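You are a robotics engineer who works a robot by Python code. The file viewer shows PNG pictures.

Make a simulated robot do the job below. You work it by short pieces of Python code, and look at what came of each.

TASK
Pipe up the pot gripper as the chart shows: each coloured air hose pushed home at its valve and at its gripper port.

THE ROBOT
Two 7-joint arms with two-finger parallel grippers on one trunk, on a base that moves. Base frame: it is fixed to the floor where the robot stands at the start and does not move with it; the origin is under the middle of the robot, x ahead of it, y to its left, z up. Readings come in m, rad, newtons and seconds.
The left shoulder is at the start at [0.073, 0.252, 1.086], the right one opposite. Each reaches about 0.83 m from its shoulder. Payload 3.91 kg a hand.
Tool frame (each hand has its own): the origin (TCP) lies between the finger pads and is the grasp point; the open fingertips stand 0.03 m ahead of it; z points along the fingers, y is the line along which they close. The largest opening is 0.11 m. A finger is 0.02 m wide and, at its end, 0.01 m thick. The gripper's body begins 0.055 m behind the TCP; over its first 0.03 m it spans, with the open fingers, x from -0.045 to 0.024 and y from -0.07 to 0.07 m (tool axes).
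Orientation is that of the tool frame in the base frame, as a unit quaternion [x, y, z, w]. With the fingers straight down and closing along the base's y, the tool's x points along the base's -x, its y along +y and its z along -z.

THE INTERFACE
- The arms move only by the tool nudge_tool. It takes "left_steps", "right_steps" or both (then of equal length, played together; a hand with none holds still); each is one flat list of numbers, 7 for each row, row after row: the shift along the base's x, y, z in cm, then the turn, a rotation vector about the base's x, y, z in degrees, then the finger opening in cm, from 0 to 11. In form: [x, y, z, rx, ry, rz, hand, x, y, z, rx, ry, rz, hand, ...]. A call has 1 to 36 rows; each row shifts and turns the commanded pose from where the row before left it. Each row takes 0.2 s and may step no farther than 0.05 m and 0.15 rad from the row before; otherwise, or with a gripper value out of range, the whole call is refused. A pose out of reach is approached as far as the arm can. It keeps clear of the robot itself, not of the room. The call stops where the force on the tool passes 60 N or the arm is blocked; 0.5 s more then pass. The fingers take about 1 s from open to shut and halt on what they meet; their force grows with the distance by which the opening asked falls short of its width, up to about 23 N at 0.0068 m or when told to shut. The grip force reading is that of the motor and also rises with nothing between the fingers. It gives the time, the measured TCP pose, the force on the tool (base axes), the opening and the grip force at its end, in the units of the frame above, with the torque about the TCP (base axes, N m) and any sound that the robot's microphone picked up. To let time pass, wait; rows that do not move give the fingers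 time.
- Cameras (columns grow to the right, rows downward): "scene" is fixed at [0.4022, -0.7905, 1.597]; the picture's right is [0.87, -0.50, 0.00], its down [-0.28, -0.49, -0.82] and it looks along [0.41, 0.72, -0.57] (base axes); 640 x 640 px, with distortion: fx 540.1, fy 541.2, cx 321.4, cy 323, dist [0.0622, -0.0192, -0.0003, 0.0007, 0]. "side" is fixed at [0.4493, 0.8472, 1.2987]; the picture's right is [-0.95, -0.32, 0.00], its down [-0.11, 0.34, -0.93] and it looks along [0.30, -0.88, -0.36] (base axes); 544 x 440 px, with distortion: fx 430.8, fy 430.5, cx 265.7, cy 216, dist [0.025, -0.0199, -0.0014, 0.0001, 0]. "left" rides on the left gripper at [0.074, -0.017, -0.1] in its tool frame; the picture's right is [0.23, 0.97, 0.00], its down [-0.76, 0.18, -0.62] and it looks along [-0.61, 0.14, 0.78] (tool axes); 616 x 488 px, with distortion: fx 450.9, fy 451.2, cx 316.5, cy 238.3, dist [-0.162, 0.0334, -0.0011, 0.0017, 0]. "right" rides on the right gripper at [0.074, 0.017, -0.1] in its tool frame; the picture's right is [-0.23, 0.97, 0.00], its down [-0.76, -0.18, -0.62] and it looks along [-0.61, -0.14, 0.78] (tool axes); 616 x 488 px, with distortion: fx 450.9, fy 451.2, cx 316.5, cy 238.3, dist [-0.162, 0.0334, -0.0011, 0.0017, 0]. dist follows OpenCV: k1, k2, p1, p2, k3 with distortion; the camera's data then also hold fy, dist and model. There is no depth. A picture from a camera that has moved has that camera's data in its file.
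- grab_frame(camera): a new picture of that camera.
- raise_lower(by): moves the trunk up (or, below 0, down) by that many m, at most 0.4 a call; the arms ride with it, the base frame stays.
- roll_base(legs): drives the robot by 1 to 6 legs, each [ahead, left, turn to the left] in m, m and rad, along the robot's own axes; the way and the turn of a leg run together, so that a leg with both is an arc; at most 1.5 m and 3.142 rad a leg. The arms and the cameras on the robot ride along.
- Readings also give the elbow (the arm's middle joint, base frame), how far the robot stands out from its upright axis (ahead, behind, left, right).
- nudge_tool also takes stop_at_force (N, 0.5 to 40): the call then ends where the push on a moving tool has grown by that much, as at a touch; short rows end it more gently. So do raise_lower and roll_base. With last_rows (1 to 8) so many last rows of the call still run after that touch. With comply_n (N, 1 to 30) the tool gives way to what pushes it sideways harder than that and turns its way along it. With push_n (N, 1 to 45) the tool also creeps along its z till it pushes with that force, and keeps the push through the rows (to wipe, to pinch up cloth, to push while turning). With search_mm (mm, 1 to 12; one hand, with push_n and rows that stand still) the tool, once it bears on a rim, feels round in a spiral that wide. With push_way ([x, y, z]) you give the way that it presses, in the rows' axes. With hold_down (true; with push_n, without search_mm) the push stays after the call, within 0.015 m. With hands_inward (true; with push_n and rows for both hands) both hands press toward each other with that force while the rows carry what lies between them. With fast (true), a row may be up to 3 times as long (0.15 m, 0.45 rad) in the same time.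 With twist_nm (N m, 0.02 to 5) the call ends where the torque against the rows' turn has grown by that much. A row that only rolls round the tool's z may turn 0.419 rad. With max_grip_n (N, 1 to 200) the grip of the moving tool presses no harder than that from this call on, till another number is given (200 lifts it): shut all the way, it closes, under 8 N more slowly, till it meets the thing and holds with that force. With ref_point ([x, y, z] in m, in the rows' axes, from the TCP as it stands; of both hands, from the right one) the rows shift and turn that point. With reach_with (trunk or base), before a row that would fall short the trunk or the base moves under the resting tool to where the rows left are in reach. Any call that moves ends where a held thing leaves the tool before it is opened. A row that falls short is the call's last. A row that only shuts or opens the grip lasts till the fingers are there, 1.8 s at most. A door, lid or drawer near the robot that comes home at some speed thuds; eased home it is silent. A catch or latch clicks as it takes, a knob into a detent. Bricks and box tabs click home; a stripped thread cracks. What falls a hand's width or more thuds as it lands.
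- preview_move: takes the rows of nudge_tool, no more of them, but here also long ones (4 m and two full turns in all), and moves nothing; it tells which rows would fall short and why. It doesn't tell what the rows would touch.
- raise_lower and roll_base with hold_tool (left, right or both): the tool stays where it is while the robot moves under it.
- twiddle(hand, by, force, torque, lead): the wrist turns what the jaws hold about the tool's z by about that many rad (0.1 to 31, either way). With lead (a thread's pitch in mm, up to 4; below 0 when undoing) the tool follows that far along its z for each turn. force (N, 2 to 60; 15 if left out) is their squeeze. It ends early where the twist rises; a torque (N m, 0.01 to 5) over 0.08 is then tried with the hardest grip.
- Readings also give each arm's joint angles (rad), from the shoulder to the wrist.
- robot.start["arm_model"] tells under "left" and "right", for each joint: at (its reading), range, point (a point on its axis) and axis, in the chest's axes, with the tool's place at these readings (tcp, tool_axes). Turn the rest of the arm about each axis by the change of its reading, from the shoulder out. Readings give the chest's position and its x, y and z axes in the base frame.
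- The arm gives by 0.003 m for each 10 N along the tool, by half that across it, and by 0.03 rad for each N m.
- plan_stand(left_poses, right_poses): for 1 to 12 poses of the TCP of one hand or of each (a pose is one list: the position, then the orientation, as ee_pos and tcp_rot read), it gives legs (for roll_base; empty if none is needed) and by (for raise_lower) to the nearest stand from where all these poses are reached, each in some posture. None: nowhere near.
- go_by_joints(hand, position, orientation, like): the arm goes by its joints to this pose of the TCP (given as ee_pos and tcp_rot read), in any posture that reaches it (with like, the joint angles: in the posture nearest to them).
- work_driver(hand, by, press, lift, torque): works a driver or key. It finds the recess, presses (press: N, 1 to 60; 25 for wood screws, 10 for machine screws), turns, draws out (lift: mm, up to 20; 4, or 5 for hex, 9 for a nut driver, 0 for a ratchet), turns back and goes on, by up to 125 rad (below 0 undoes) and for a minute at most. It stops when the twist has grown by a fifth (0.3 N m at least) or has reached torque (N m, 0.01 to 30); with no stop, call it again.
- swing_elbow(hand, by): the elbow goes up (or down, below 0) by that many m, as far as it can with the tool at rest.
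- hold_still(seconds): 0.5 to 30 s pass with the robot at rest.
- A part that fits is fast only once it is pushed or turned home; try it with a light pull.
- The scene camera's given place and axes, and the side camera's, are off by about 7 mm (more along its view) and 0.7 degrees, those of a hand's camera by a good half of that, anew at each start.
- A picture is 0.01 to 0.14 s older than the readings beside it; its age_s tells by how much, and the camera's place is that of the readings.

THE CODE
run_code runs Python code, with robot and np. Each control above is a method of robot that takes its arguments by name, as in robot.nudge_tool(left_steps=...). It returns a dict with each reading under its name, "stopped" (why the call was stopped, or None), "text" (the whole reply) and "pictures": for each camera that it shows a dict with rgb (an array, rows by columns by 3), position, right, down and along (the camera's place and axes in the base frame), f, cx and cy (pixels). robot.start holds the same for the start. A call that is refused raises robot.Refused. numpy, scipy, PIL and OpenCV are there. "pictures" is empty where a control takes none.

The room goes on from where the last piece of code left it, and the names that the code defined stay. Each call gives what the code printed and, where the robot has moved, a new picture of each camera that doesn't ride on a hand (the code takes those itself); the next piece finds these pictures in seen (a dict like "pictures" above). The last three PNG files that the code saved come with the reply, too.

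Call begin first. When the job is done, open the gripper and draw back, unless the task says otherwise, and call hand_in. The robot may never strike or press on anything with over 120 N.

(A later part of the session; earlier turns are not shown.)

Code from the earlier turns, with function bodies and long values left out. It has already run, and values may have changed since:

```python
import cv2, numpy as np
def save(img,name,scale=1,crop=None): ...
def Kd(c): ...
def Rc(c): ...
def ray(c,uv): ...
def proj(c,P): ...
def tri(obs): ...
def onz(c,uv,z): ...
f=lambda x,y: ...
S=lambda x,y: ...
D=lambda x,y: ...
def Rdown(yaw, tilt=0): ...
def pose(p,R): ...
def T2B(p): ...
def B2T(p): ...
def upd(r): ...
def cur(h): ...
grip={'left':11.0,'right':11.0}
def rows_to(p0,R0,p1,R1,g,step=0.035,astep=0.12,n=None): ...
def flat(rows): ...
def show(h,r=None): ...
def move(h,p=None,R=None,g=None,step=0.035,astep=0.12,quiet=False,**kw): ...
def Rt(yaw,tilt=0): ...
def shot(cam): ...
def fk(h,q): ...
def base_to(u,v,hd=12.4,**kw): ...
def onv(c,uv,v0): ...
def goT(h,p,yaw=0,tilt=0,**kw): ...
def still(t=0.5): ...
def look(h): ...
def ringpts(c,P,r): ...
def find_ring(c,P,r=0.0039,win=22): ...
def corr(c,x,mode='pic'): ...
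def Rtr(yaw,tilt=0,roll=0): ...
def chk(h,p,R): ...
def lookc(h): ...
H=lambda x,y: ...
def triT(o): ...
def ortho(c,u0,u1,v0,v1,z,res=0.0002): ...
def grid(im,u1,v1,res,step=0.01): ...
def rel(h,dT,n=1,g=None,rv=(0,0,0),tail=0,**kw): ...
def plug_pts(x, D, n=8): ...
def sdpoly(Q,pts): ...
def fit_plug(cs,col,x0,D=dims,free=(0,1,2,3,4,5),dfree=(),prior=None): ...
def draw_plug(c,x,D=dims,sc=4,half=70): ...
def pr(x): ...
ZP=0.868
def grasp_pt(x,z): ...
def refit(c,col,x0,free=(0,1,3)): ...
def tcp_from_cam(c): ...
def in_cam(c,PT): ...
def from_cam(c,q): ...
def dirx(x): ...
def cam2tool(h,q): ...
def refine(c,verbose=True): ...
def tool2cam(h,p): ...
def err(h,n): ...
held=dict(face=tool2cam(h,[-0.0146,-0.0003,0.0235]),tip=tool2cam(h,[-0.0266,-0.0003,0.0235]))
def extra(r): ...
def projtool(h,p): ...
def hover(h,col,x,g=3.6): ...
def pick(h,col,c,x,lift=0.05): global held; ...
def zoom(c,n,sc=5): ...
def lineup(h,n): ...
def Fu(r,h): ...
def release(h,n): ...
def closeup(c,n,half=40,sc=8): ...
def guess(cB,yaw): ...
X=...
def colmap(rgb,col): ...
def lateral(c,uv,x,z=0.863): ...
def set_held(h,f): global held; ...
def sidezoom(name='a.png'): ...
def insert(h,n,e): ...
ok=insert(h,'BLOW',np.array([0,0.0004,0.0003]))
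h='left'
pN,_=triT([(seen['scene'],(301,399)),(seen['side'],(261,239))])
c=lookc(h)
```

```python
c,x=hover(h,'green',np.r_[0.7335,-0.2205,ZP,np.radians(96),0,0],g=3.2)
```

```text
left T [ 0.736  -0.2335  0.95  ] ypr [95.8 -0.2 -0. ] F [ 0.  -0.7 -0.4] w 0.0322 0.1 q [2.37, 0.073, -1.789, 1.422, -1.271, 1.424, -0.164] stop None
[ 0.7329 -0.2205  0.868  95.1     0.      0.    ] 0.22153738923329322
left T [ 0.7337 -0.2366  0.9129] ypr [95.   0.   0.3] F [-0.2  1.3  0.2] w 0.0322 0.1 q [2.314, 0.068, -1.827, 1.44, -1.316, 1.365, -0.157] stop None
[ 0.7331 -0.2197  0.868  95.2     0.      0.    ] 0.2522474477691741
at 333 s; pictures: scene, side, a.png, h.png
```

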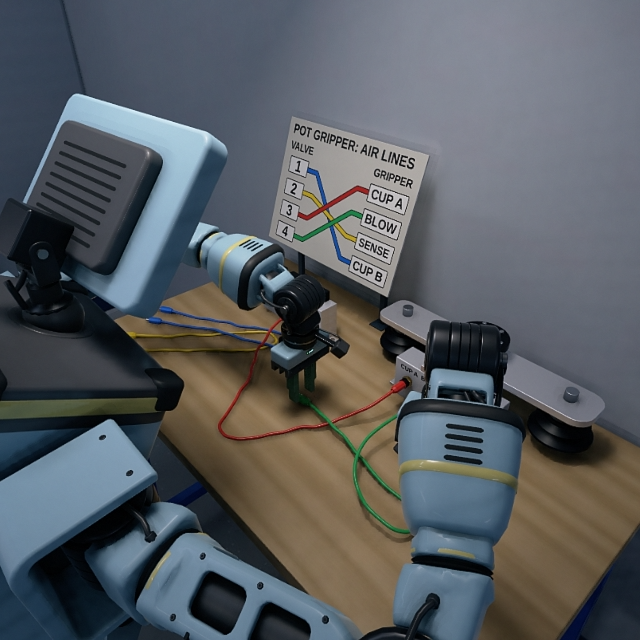

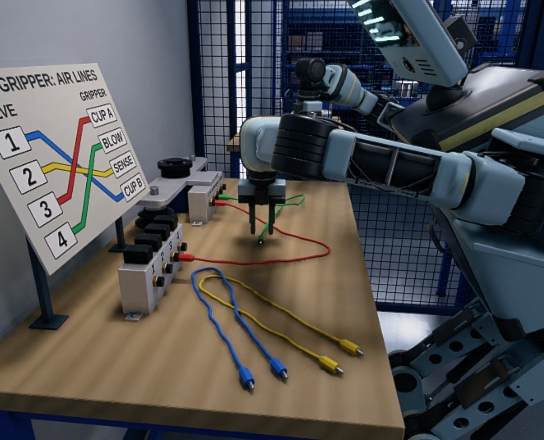

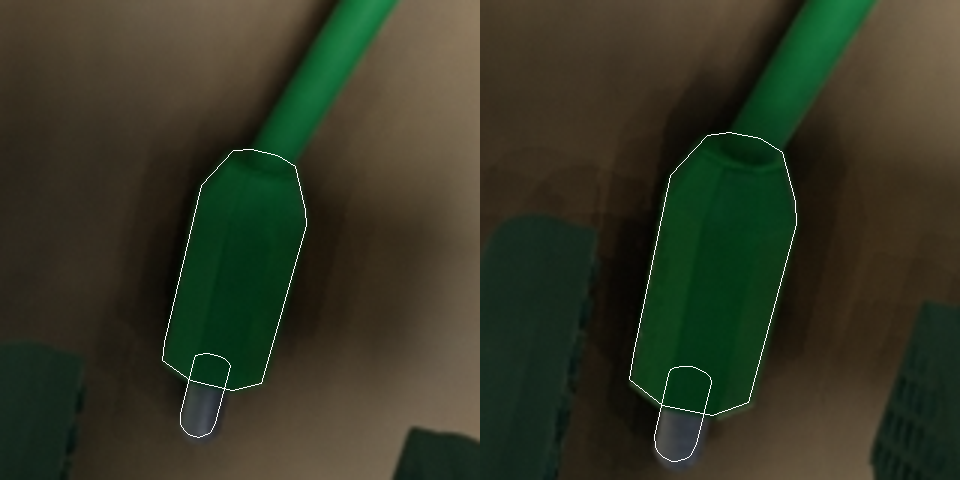

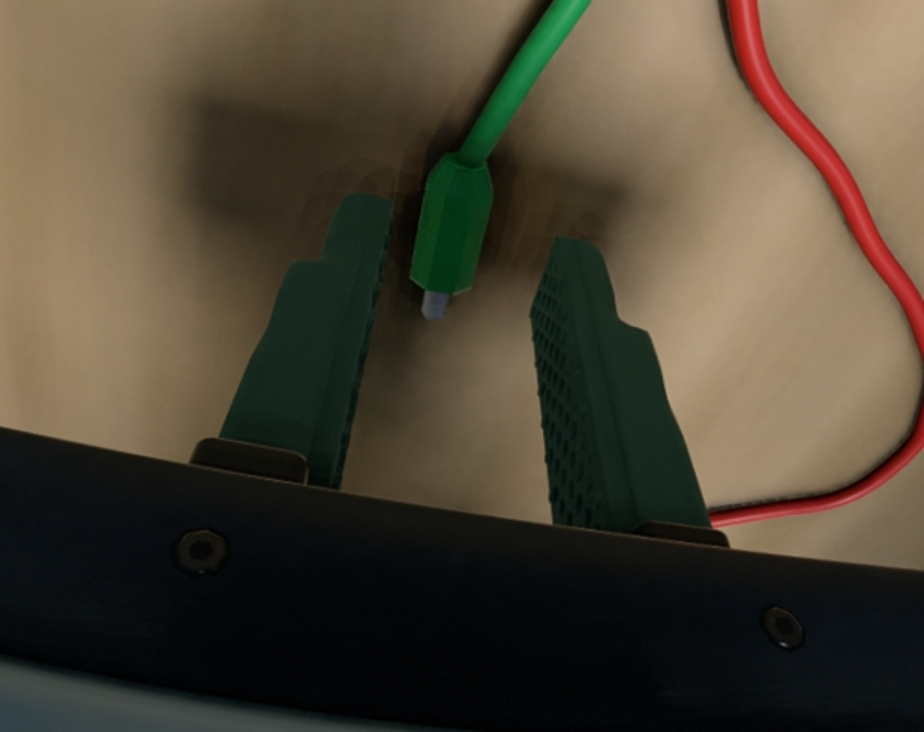

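```python
out=pick(h,'green',c,x)
set_held(h,held['f'])
goT('right',[0.66,-0.70,1.08],20)
goT(h,[0.74,-0.02,1.08],70,step=0.012,astep=0.05)
still(1)
sidezoom('b.png')
```

```text
left T [ 0.736  -0.2347  0.8952] ypr [95.6  0.1  0.3] F [0.6 0.2 0.9] w 0.0322 0.1 q [2.285, 0.068, -1.847, 1.433, -1.339, 1.34, -0.154] stop None
left T [ 0.737  -0.2342  0.8894] ypr [95.4  0.1  0.3] F [0.4 0.2 0.2] w 0.0322 0.0 q [2.276, 0.066, -1.85, 1.431, -1.347, 1.335, -0.154] stop stopped in row 8 (left hand): the force on the tool changed by as much as was asked; the commanded pose now lies on the row's line, as far along as the tool got
left T [ 0.7373 -0.2331  0.891 ] ypr [95.4  0.1  0.3] F [0.4 1.3 0.5] w 0.0322 0.1 q [2.278, 0.066, -1.848, 1.431, -1.346, 1.337, -0.154] stop None
pre-close [ 0.7332 -0.2199  0.868  94.9     0.      0.    ] 0.26053174655594585 face in tool [-0.0131  0.0018  0.0232]
left T [ 0.7373 -0.2331  0.8911] ypr [95.4  0.1  0.3] F [-0.4  0.3 -0.6] w 0.0138 22.7 q [2.278, 0.066, -1.848, 1.433, -1.346, 1.337, -0.154] stop None
left T [ 0.7359 -0.2347  0.941 ] ypr [95.4  0.1  0.3] F [ 0.7  0.1 -0.4] w 0.0138 22.3 q [2.347, 0.077, -1.787, 1.426, -1.288, 1.415, -0.166] stop None
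[]
held [-0.013   0.0017  0.023 ]
right T [ 0.6612 -0.6997  1.0803] ypr [19.6 -0.1  0.1] F [-0.8  0.8 -0.4] w 0.0298 0.2 q [2.211, 1.36, -1.241, 1.682, 1.66, -2.025, -0.003] stop None
left T [ 0.7408 -0.0186  1.0838] ypr [69.9  0.1 -0.3] F [ 0.   0.  -0.9] w 0.0138 23.3 q [2.485, 0.639, -1.644, 1.677, -1.227, 1.7, -0.866] stop None
at 348 s; pictures: scene, side, a.png, b.png
```

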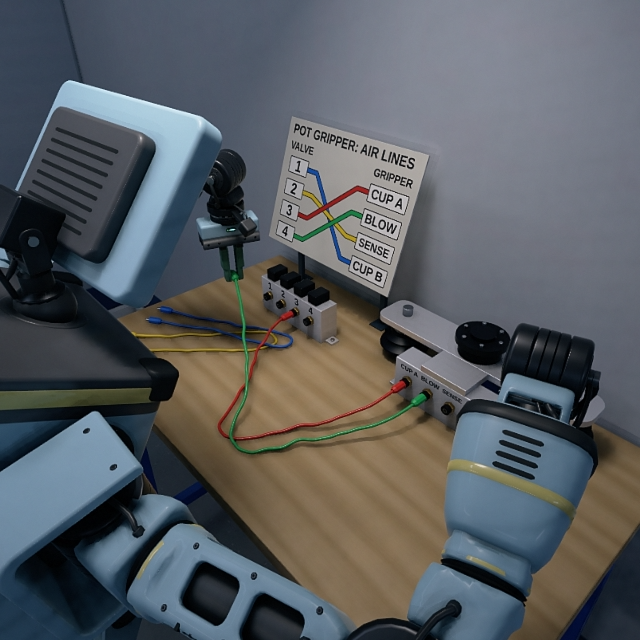

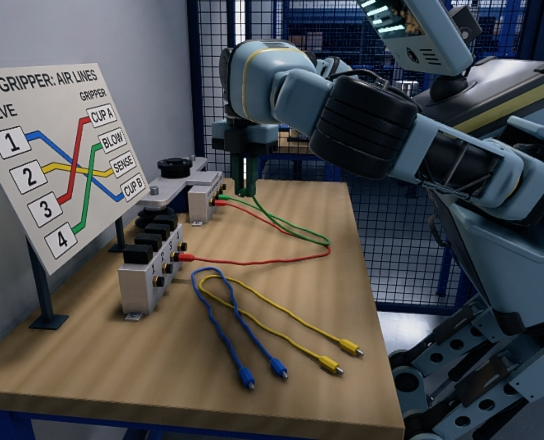

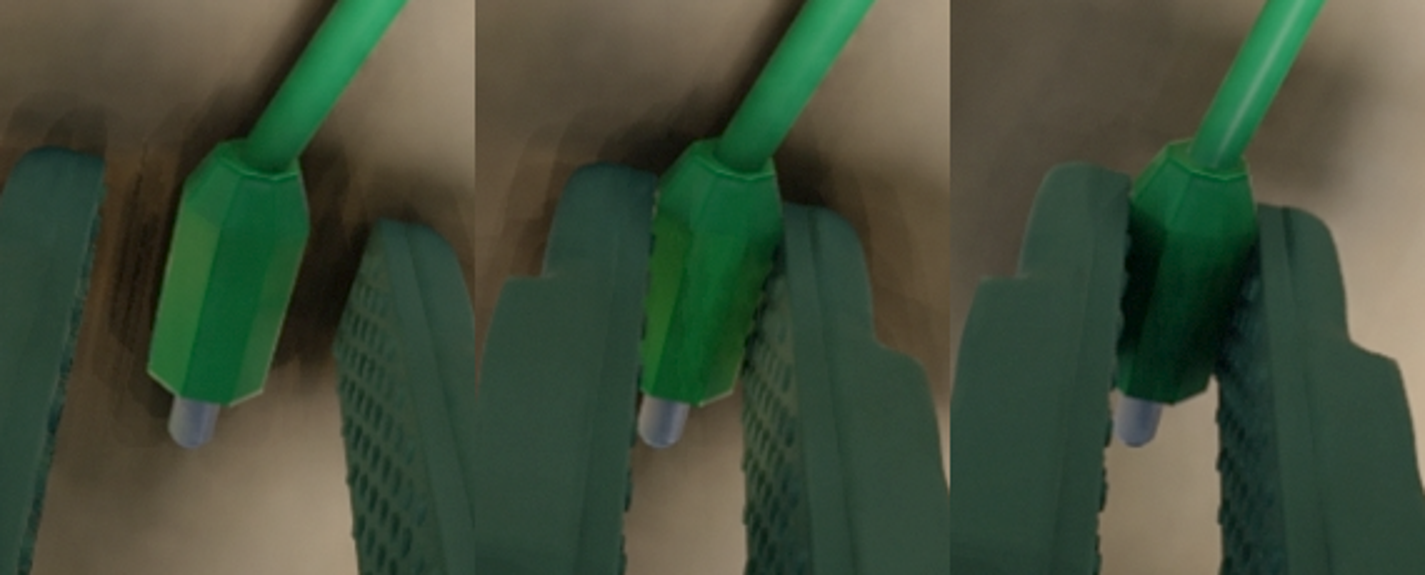

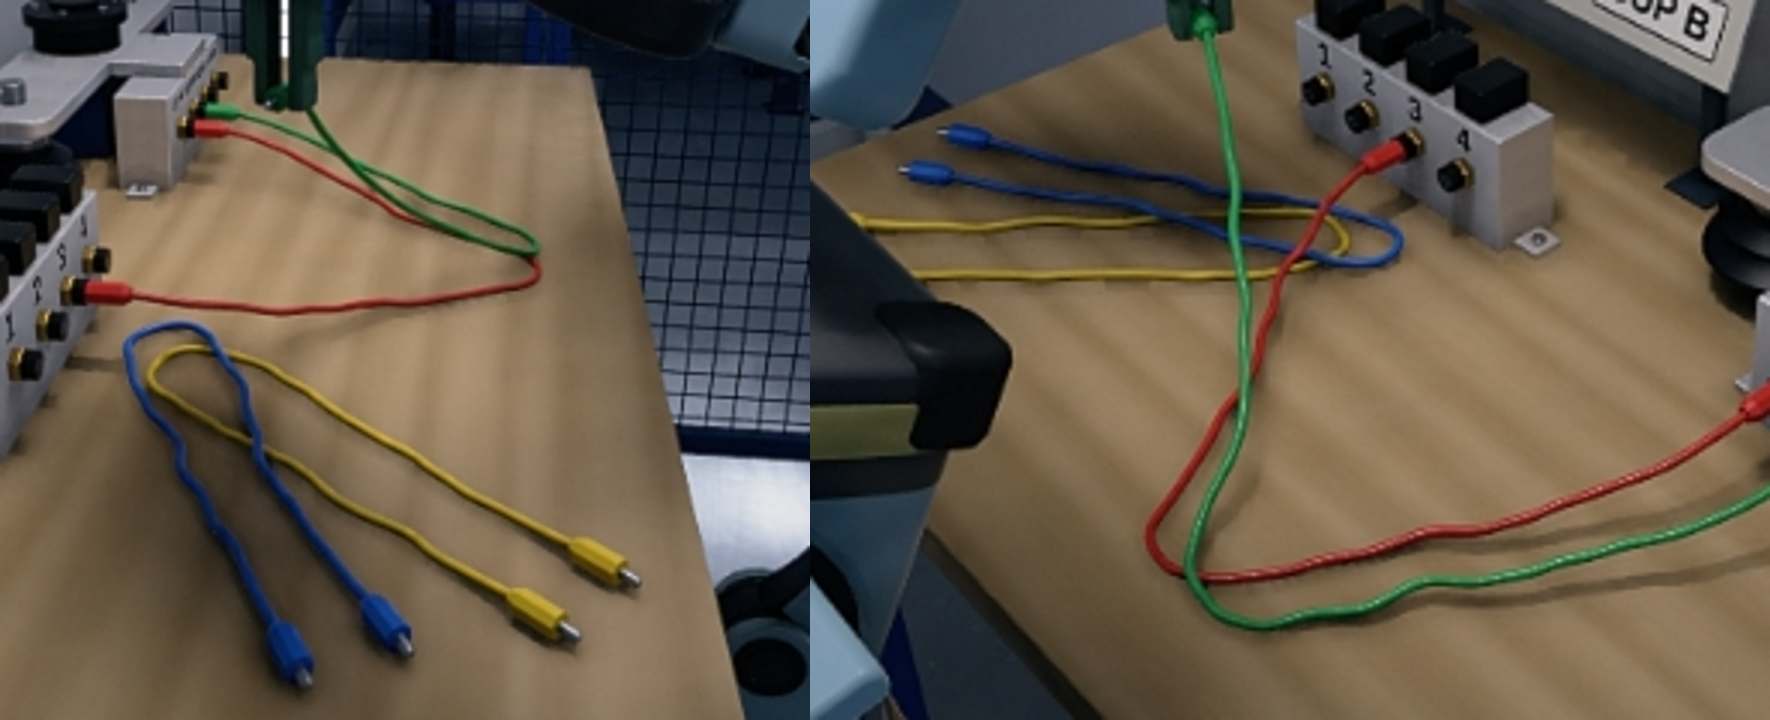

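```python
goT(h,[0.815,-0.08,0.99],0,step=0.012,astep=0.06)
c,e=lineup(h,'4')
```

```text
left T [ 0.8167 -0.0793  0.9892] ypr [0.  0.1 0. ] F [-1.2  0.8 -0.1] w 0.0138 23.0 q [2.241, 0.389, -1.623, 1.353, -1.424, 1.614, -2.171] stop None
left T [ 0.82   -0.078   0.9335] ypr [0.1 0.1 0. ] F [0.6 0.4 0.2] w 0.0138 23.8 q [2.19, 0.393, -1.698, 1.36, -1.452, 1.51, -2.175] stop None
rings ['1', '2'] shift mm [-0.52 -0.39  0.43]
to port mm [33.6 -1.1 -0.2]
left T [ 0.8503 -0.0779  0.9338] ypr [ 0.1  0.2 -0.1] F [-0.1 -0.1 -0.5] w 0.0138 22.9 q [2.176, 0.321, -1.691, 1.18, -1.452, 1.524, -2.279] stop None
rings ['2'] shift mm [-0.09 -0.62  0.13]
to port mm [ 2.7 -0.6  0.8]
at 356 s; pictures: scene, side, a.png, h.png
```

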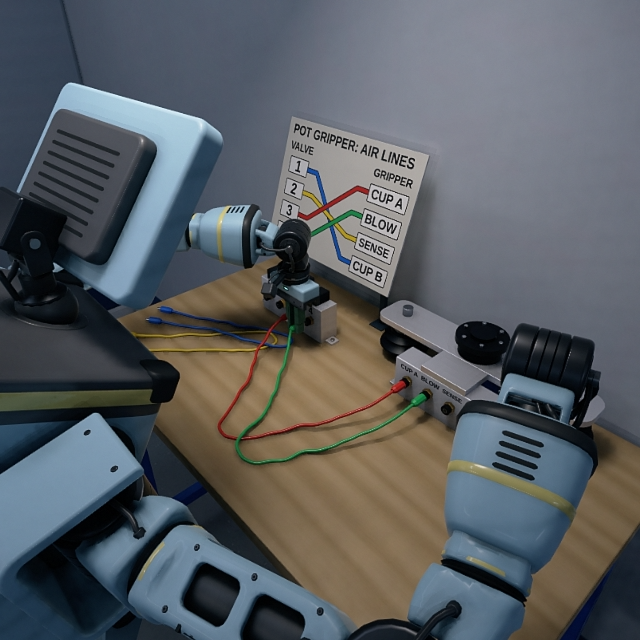

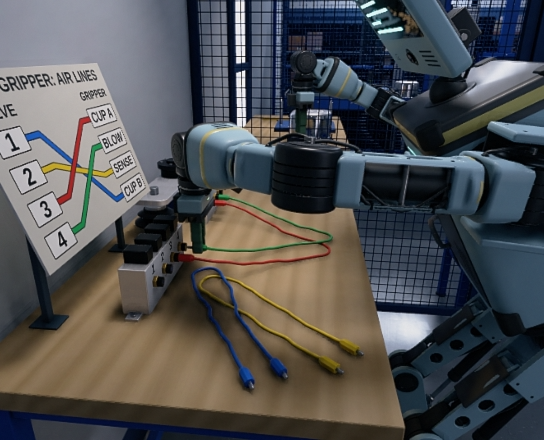

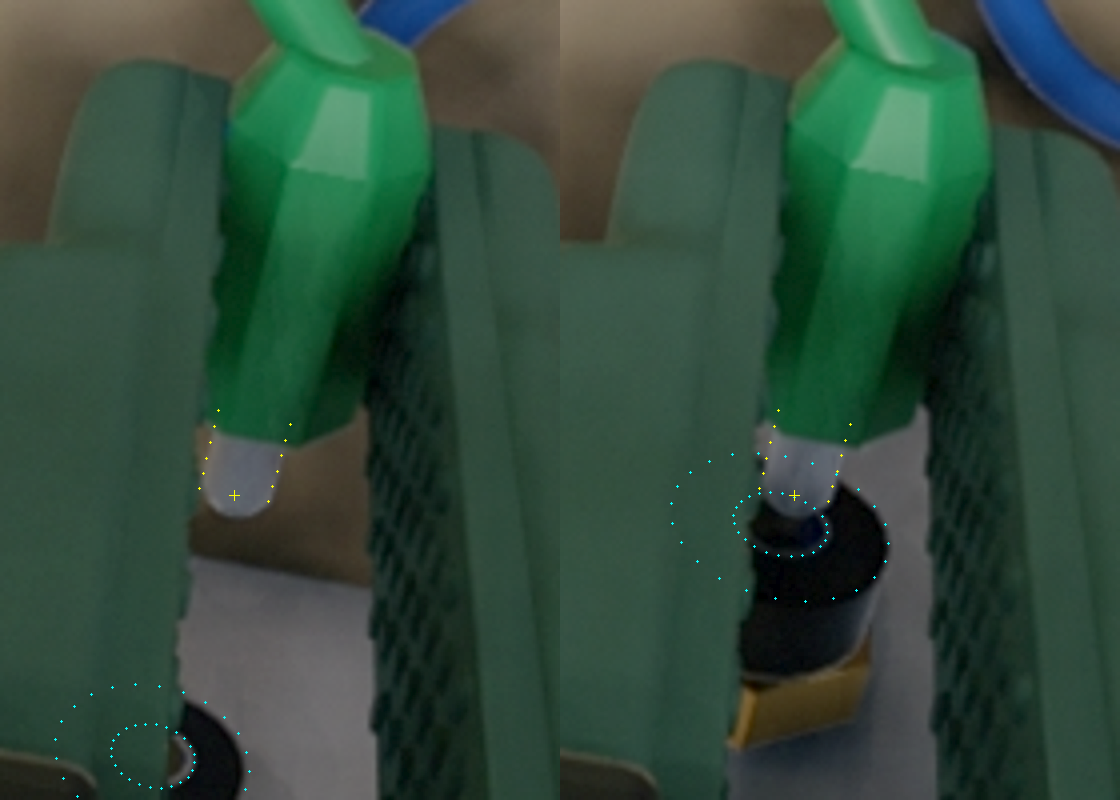

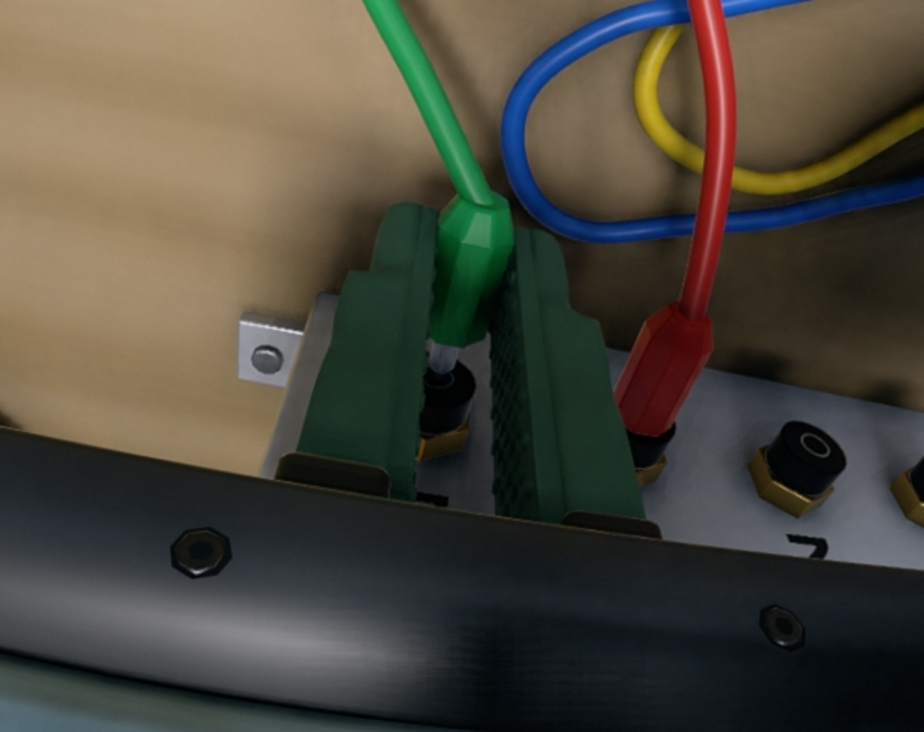

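```python
ok=insert(h,'4',np.array([0,-0.0008,0.0005]))
if ok: release(h,'4')
```

```text
d+0.0 u 0.8500 F [-1.   0.7 -0.5] []
  d+12.0 u 0.8559 F [-0.   0.8  0.3] ['stopped in row 11 (left hand): the force']
rings ['2'] shift mm [ 0.87 -0.96 -0.37]
to port mm [-2.6  0.7 -0.1]
  d+1.5 u 0.8558 F [-2.7  2.  -2.1] []
  d+1.5 u 0.8564 F [-4.4  2.3 -0.3] []
  d+1.5 u 0.8581 F [-4.5  2.1 -2.1] []
  d+1.5 u 0.8585 F [-7.4  2.5  0.3] []
  d+1.5 u 0.8588 F [-8.9  2.1  0. ] []
  d+1.5 u 0.8608 F [-8.1  3.7 -1.2] []
  d+1.5 u 0.8613 F [-9.7  3.  -0.9] []
  d+1.5 u 0.8632 F [-9.3  3.   0.7] ['heard: snap']
  d+1.2 u 0.8650 F [-9.3  4.1 -1.6] []
  d+1.2 u 0.8651 F [-13.1   3.3  -1.7] []
  d+1.2 u 0.8652 F [-16.6   3.8  -1.1] []
rings ['2'] shift mm [-0.88 -1.58  0.61]
to port mm [-12.1  -0.1   0.3]
  d-2.0 u 0.8651 F [-12.4   4.5  -1.7] []
  d-2.0 u 0.8650 F [-5.4  2.5 -1.6] []
  d-2.0 u 0.8649 F [-2.7  1.9  0.2] []
  d-1.0 u 0.8648 F [ 2.8  2.5 -2.1] []
  d-1.0 u 0.8647 F [ 4.3  0.6 -2.5] []
rings ['2'] shift mm [-0.18 -0.26  0.12]
to port mm [-12.2  -0.1   0.5]
  d+2.0 u 0.8647 F [0.5 0.9 0.3] []
held in pull: True
left T [ 0.8647 -0.0787  0.9333] ypr [ 0.1 -0.2 -0.1] F [0.4 0.3 0.4] w 0.0299 0.0 q [2.166, 0.284, -1.684, 1.089, -1.457, 1.525, -2.337] stop None
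[]
left T [ 0.8641 -0.0798  0.9932] ypr [ 0.1 -0.2 -0.1] F [ 0.6 -0.  -0.6] w 0.0299 0.0 q [2.25, 0.272, -1.642, 1.058, -1.417, 1.625, -2.351] stop None
[]
at 381 s; pictures: scene, side, a.png
```

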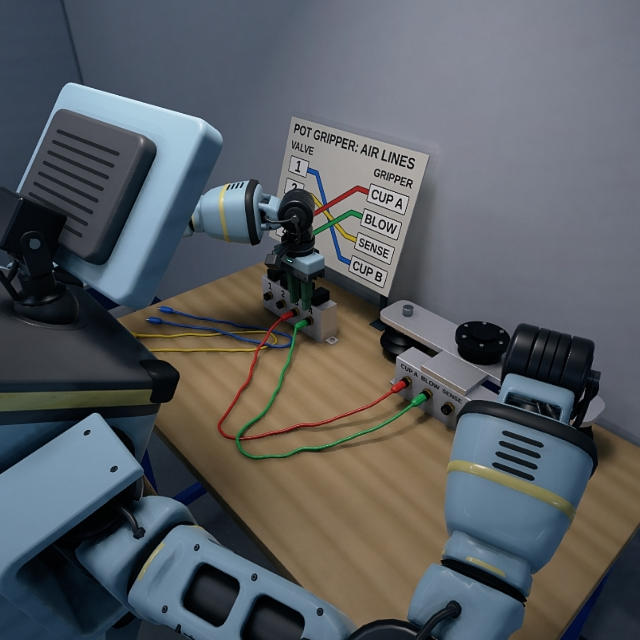

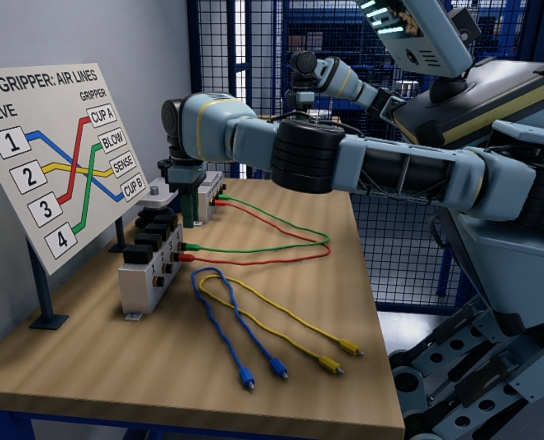

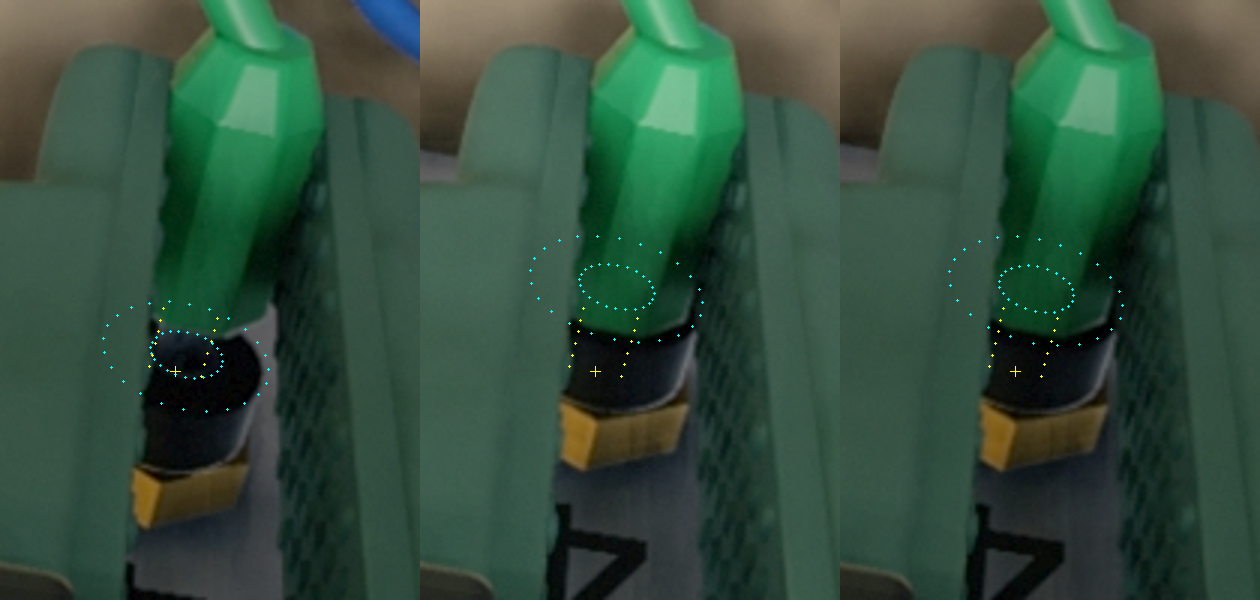

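```python
goT('left',[0.82,-0.08,1.04],0)
goT('left',[0.64,0.12,1.07],20,g=3.2)
goT('right',[0.66,-0.46,1.07],40,g=3.2)
r=base_to(0.18,0.02,32.4)
show('left');show('right')
print(chk('right',T2B(grasp_pt(X['blueN'],0.89)),Rt(120)))
print(chk('left',T2B(grasp_pt(X['blueF'],0.89)),Rt(112)))
```

```text
left T [ 0.8198 -0.0799  1.0415] ypr [ 0.  -0.1  0.2] F [ 0.  -0.8 -0.3] w 0.0299 0.1 q [2.332, 0.36, -1.6, 1.278, -1.367, 1.695, -2.21] stop None
left T [0.6402 0.1201 1.0693] ypr [20.   0.3 -0.3] F [0.3 0.5 0.7] w 0.0315 0.0 q [2.48, 1.155, -1.559, 2.082, -1.23, 1.815, -1.815] stop None
right T [ 0.6607 -0.4603  1.0713] ypr [40.   0.1 -0.2] F [-0.   0.7  0.1] w 0.0318 0.1 q [2.203, 0.962, -1.243, 2.019, 1.834, -1.927, 0.412] stop None
base T [0.1747 0.0183 0.    ] 32.60129854294384 None
left T [0.4552 0.4514 1.0691] ypr [40.5  0.1 -0.2] F [-0.4  0.1  0.4] w 0.0315 0.1 q [2.48, 1.154, -1.559, 2.082, -1.23, 1.815, -1.817] stop None
right T [ 0.6769 -0.0866  1.0709] ypr [60.4  0.1  0.1] F [-0.1 -0.7 -0.1] w 0.0318 0.0 q [2.203, 0.963, -1.243, 2.019, 1.834, -1.925, 0.41] stop None
every row is in reach
every row is in reach
at 390 s; pictures: scene, side
```

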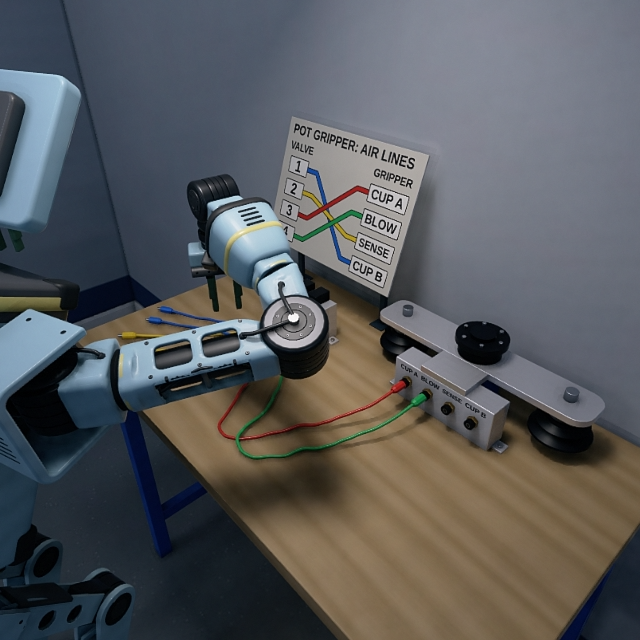

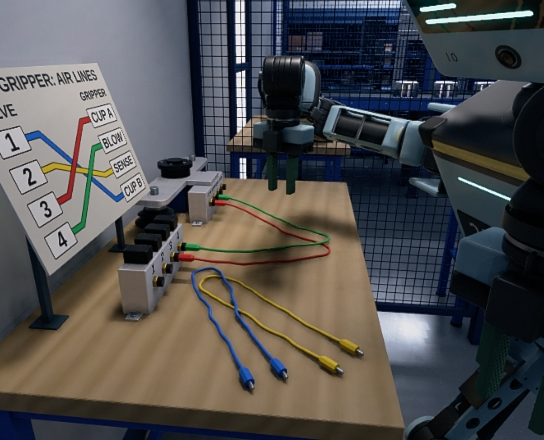

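```python
h='right'
goT(h,[0.655,0.22,1.0],120,g=3.2)
c,x=hover(h,'blue',X['blueN'],g=3.2)
```

```text
right T [0.6553 0.2211 0.9991] ypr [120.3   0.    0. ] F [ 0.1 -0.1  0.3] w 0.0318 0.0 q [2.189, 0.093, -1.466, 1.363, 1.651, -1.705, -0.464] stop None
right T [0.6531 0.2223 0.949 ] ypr [120.2  -0.   -0.1] F [-0.6  0.1 -1.1] w 0.0318 0.1 q [2.136, 0.098, -1.497, 1.398, 1.597, -1.653, -0.442] stop None
[  0.6486   0.2355   0.868  125.3      0.       0.    ] 0.19437758047224882
right T [0.6564 0.2246 0.913 ] ypr [124.9  -0.    0.3] F [-1.  -0.4 -0.5] w 0.0318 0.1 q [2.093, 0.096, -1.52, 1.388, 1.555, -1.62, -0.534] stop None
[  0.6488   0.2337   0.868  124.6      0.       0.    ] 0.2382883894314114
at 395 s; pictures: scene, side, a.png, h.png
```

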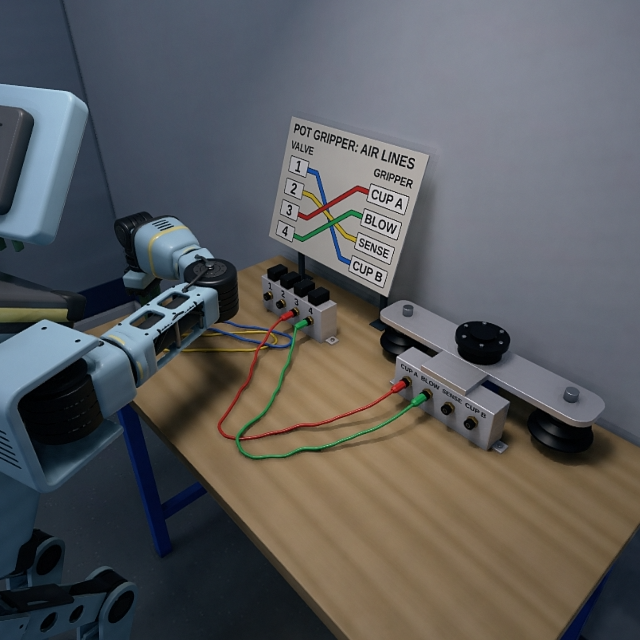

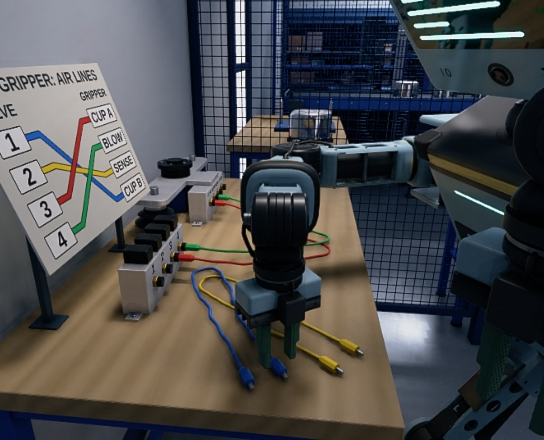

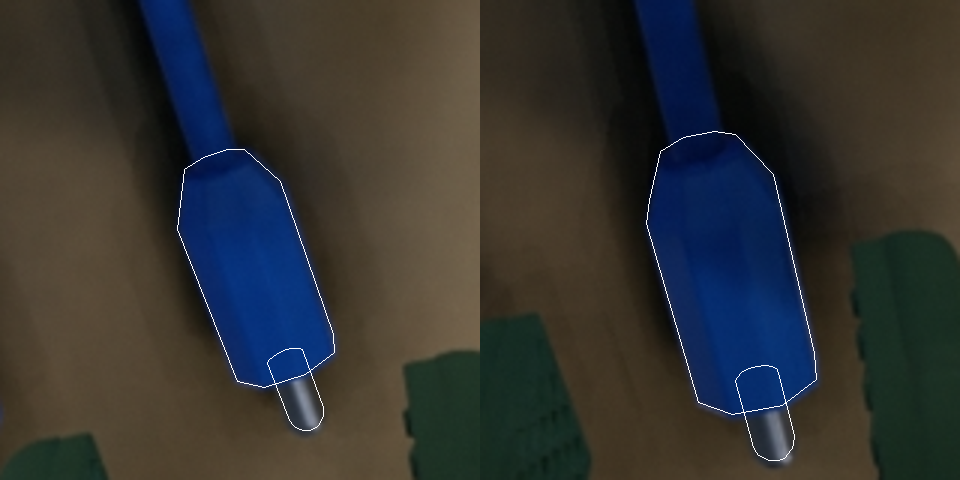

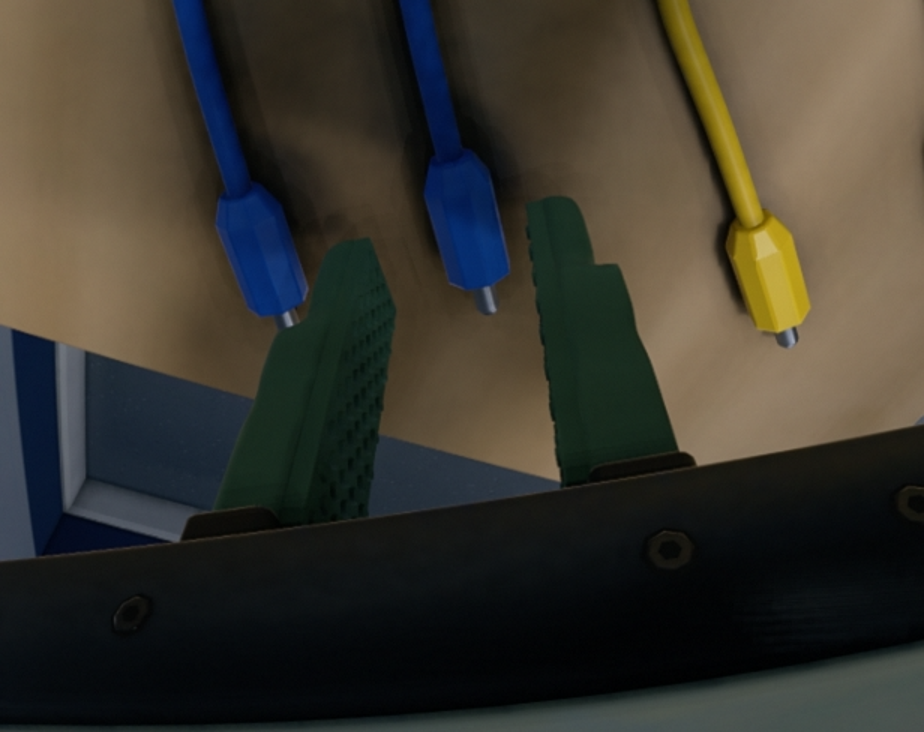

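```python
HELD={}
out=pick(h,'blue',c,x,lift=0.03)
set_held(h,held['f']);HELD[h]=held
goT(h,[0.61,0.14,0.95],130,step=0.012,astep=0.05)
goT(h,[0.565,0.04,0.96],140,step=0.012,astep=0.05)
still(1)
sidezoom('b.png')
```

```text
right T [0.6546 0.2227 0.8962] ypr [124.9   0.    0.1] F [-0.1 -0.3  0.3] w 0.0318 0.1 q [2.065, 0.105, -1.534, 1.403, 1.531, -1.599, -0.527] stop None
right T [0.6559 0.2221 0.8897] ypr [124.9   0.    0.1] F [-0.1  0.3 -0.4] w 0.0318 0.1 q [2.056, 0.105, -1.538, 1.401, 1.522, -1.592, -0.529] stop stopped in row 9 (right hand): the force on the tool changed by as much as was asked; the commanded pose now lies on the row's line, as far along as the tool got
right T [0.655  0.2237 0.8903] ypr [124.9   0.    0.1] F [-0.4  0.5  1.1] w 0.0318 0.1 q [2.056, 0.105, -1.536, 1.401, 1.522, -1.593, -0.529] stop None
pre-close [  0.6495   0.2346   0.868  125.       0.       0.    ] 0.24306887006086123 face in tool [-0.0137 -0.0005  0.0228]
right T [0.655  0.2238 0.8905] ypr [124.9   0.    0.1] F [-0.7  0.7 -0.5] w 0.0135 22.9 q [2.056, 0.105, -1.536, 1.401, 1.522, -1.593, -0.529] stop None
right T [0.6562 0.2225 0.9208] ypr [124.9   0.    0.1] F [ 0.2  0.1 -1.3] w 0.0135 23.1 q [2.096, 0.101, -1.497, 1.4, 1.555, -1.642, -0.527] stop None
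[]
held [-0.014  -0.0006  0.0233]
right T [0.6101 0.1408 0.9496] ypr [129.8  -0.2   0.2] F [ 0.2 -0.6 -0.4] w 0.0135 22.9 q [2.135, 0.335, -1.45, 1.836, 1.635, -1.688, -0.407] stop None
right T [0.565  0.0384 0.9585] ypr [140.3   0.3  -0.3] F [ 0.7  0.3 -0.8] w 0.0135 23.5 q [2.119, 0.599, -1.395, 2.243, 1.695, -1.709, -0.442] stop None
at 408 s; pictures: scene, side, a.png, b.png
```

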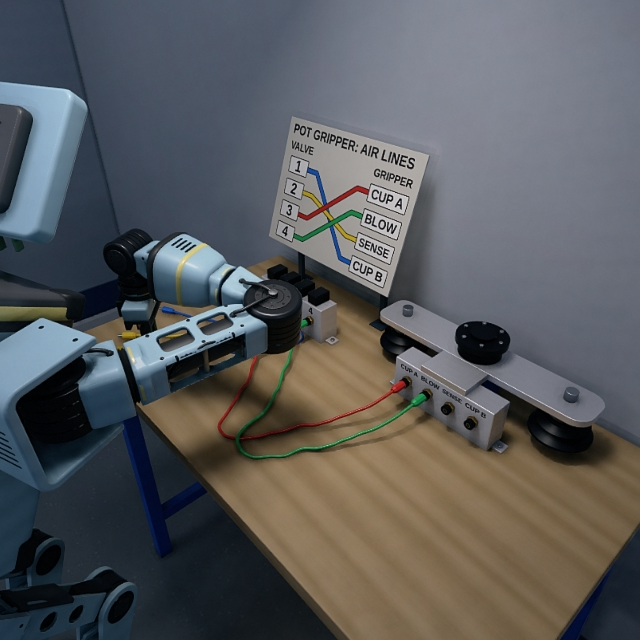

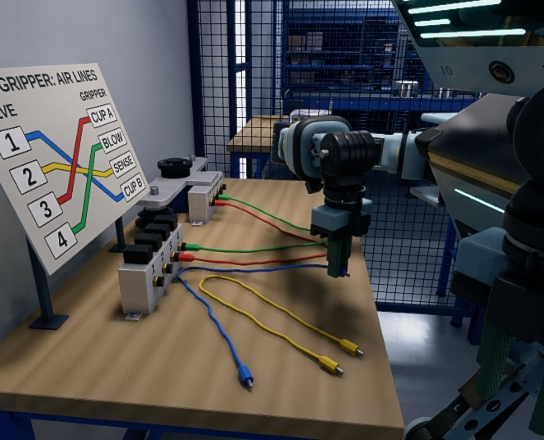

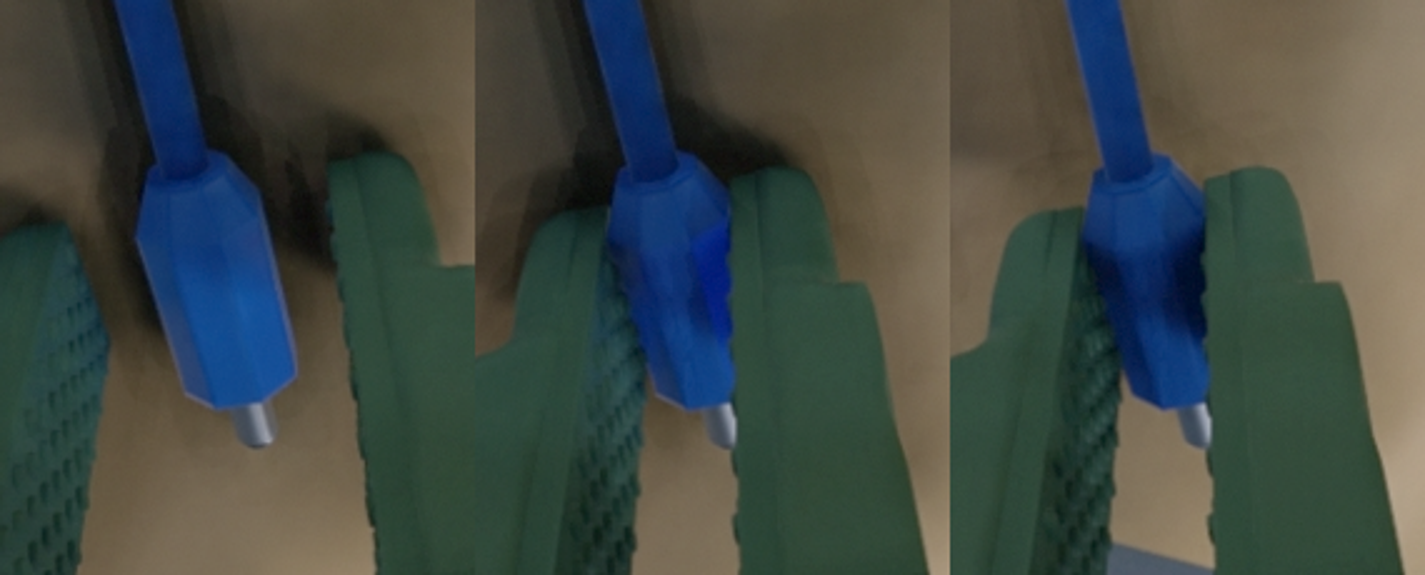

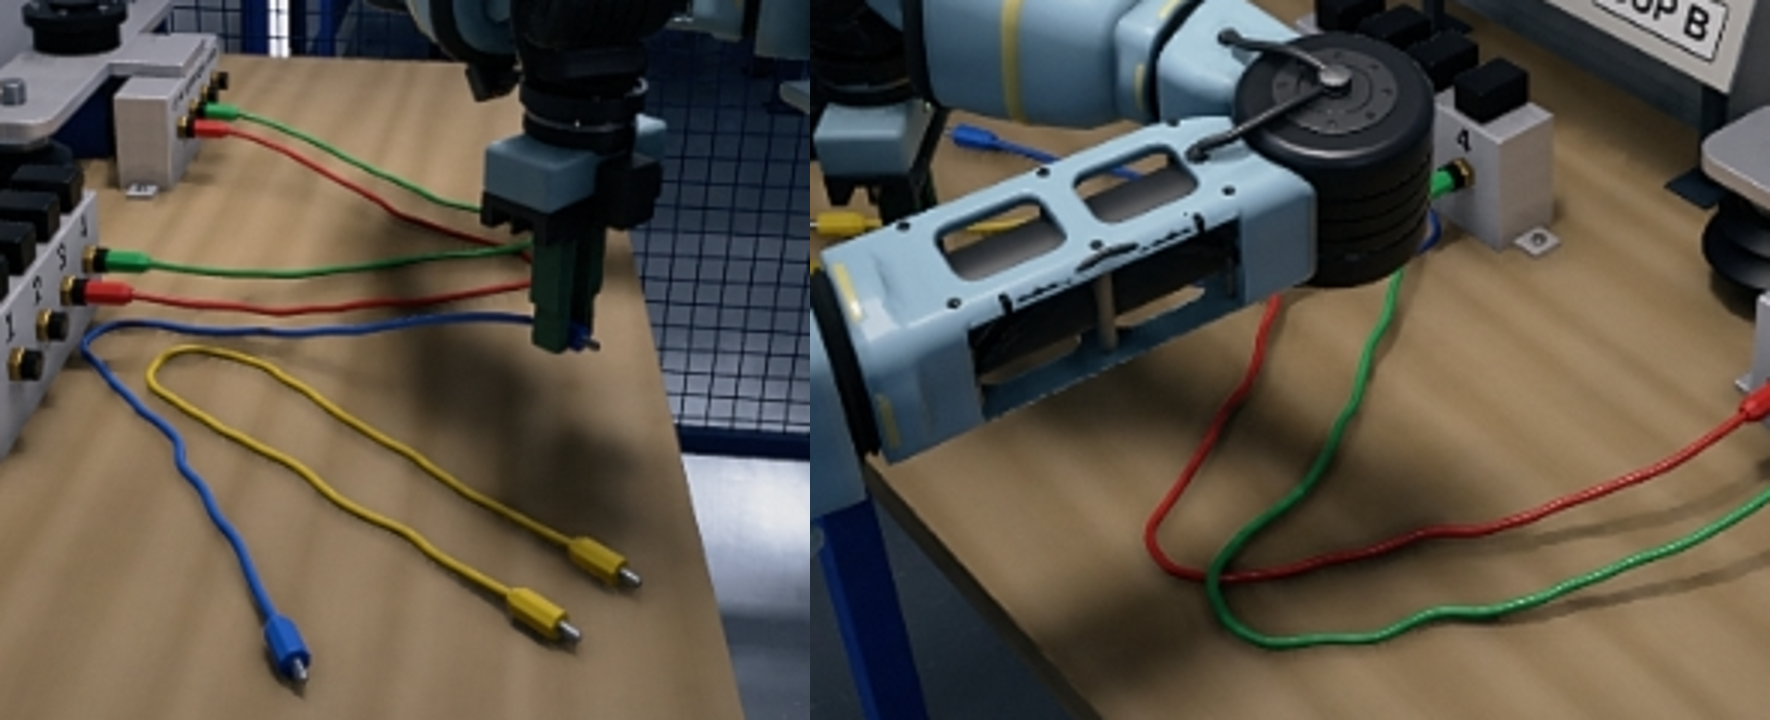

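```python
h='left'
print(chk(h,T2B([0.69,0.26,1.0]),Rt(118)))
goT(h,[0.64,0.36,1.02],100,g=3.2)
goT(h,[0.695,0.25,0.99],118)
xx=X['blueF'].copy();xx[3]=np.radians(118);xx[0]+=0.001
c,x=hover(h,'blue',xx,g=3.2)
```

```text
every row is in reach
left T [0.6401 0.3592 1.019 ] ypr [100.   -0.2  -0.1] F [-1.3  0.3 -0.5] w 0.0315 0.0 q [2.405, 0.562, -1.656, 1.55, -1.318, 1.653, -0.761] stop None
left T [0.6957 0.2512 0.992 ] ypr [117.8   0.5   0.2] F [-0.3 -0.4 -1.4] w 0.0315 0.0 q [2.347, 0.239, -1.681, 1.323, -1.318, 1.578, -0.367] stop None
left T [0.6967 0.2494 0.949 ] ypr [118.2  -0.4   0. ] F [ 0.1  0.1 -1.1] w 0.0315 0.1 q [2.286, 0.237, -1.716, 1.349, -1.374, 1.517, -0.337] stop None
[  0.6925   0.2558   0.868  116.8      0.       0.    ] 0.19474647987360502
left T [0.6983 0.2449 0.9134] ypr [116.8  -0.1  -0.2] F [-1.   0.3  0.7] w 0.0315 0.0 q [2.26, 0.222, -1.766, 1.353, -1.389, 1.449, -0.349] stop None
[  0.6936   0.2561   0.868  116.6      0.       0.    ] 0.22580594147262847
at 415 s; pictures: scene, side, a.png, h.png
```

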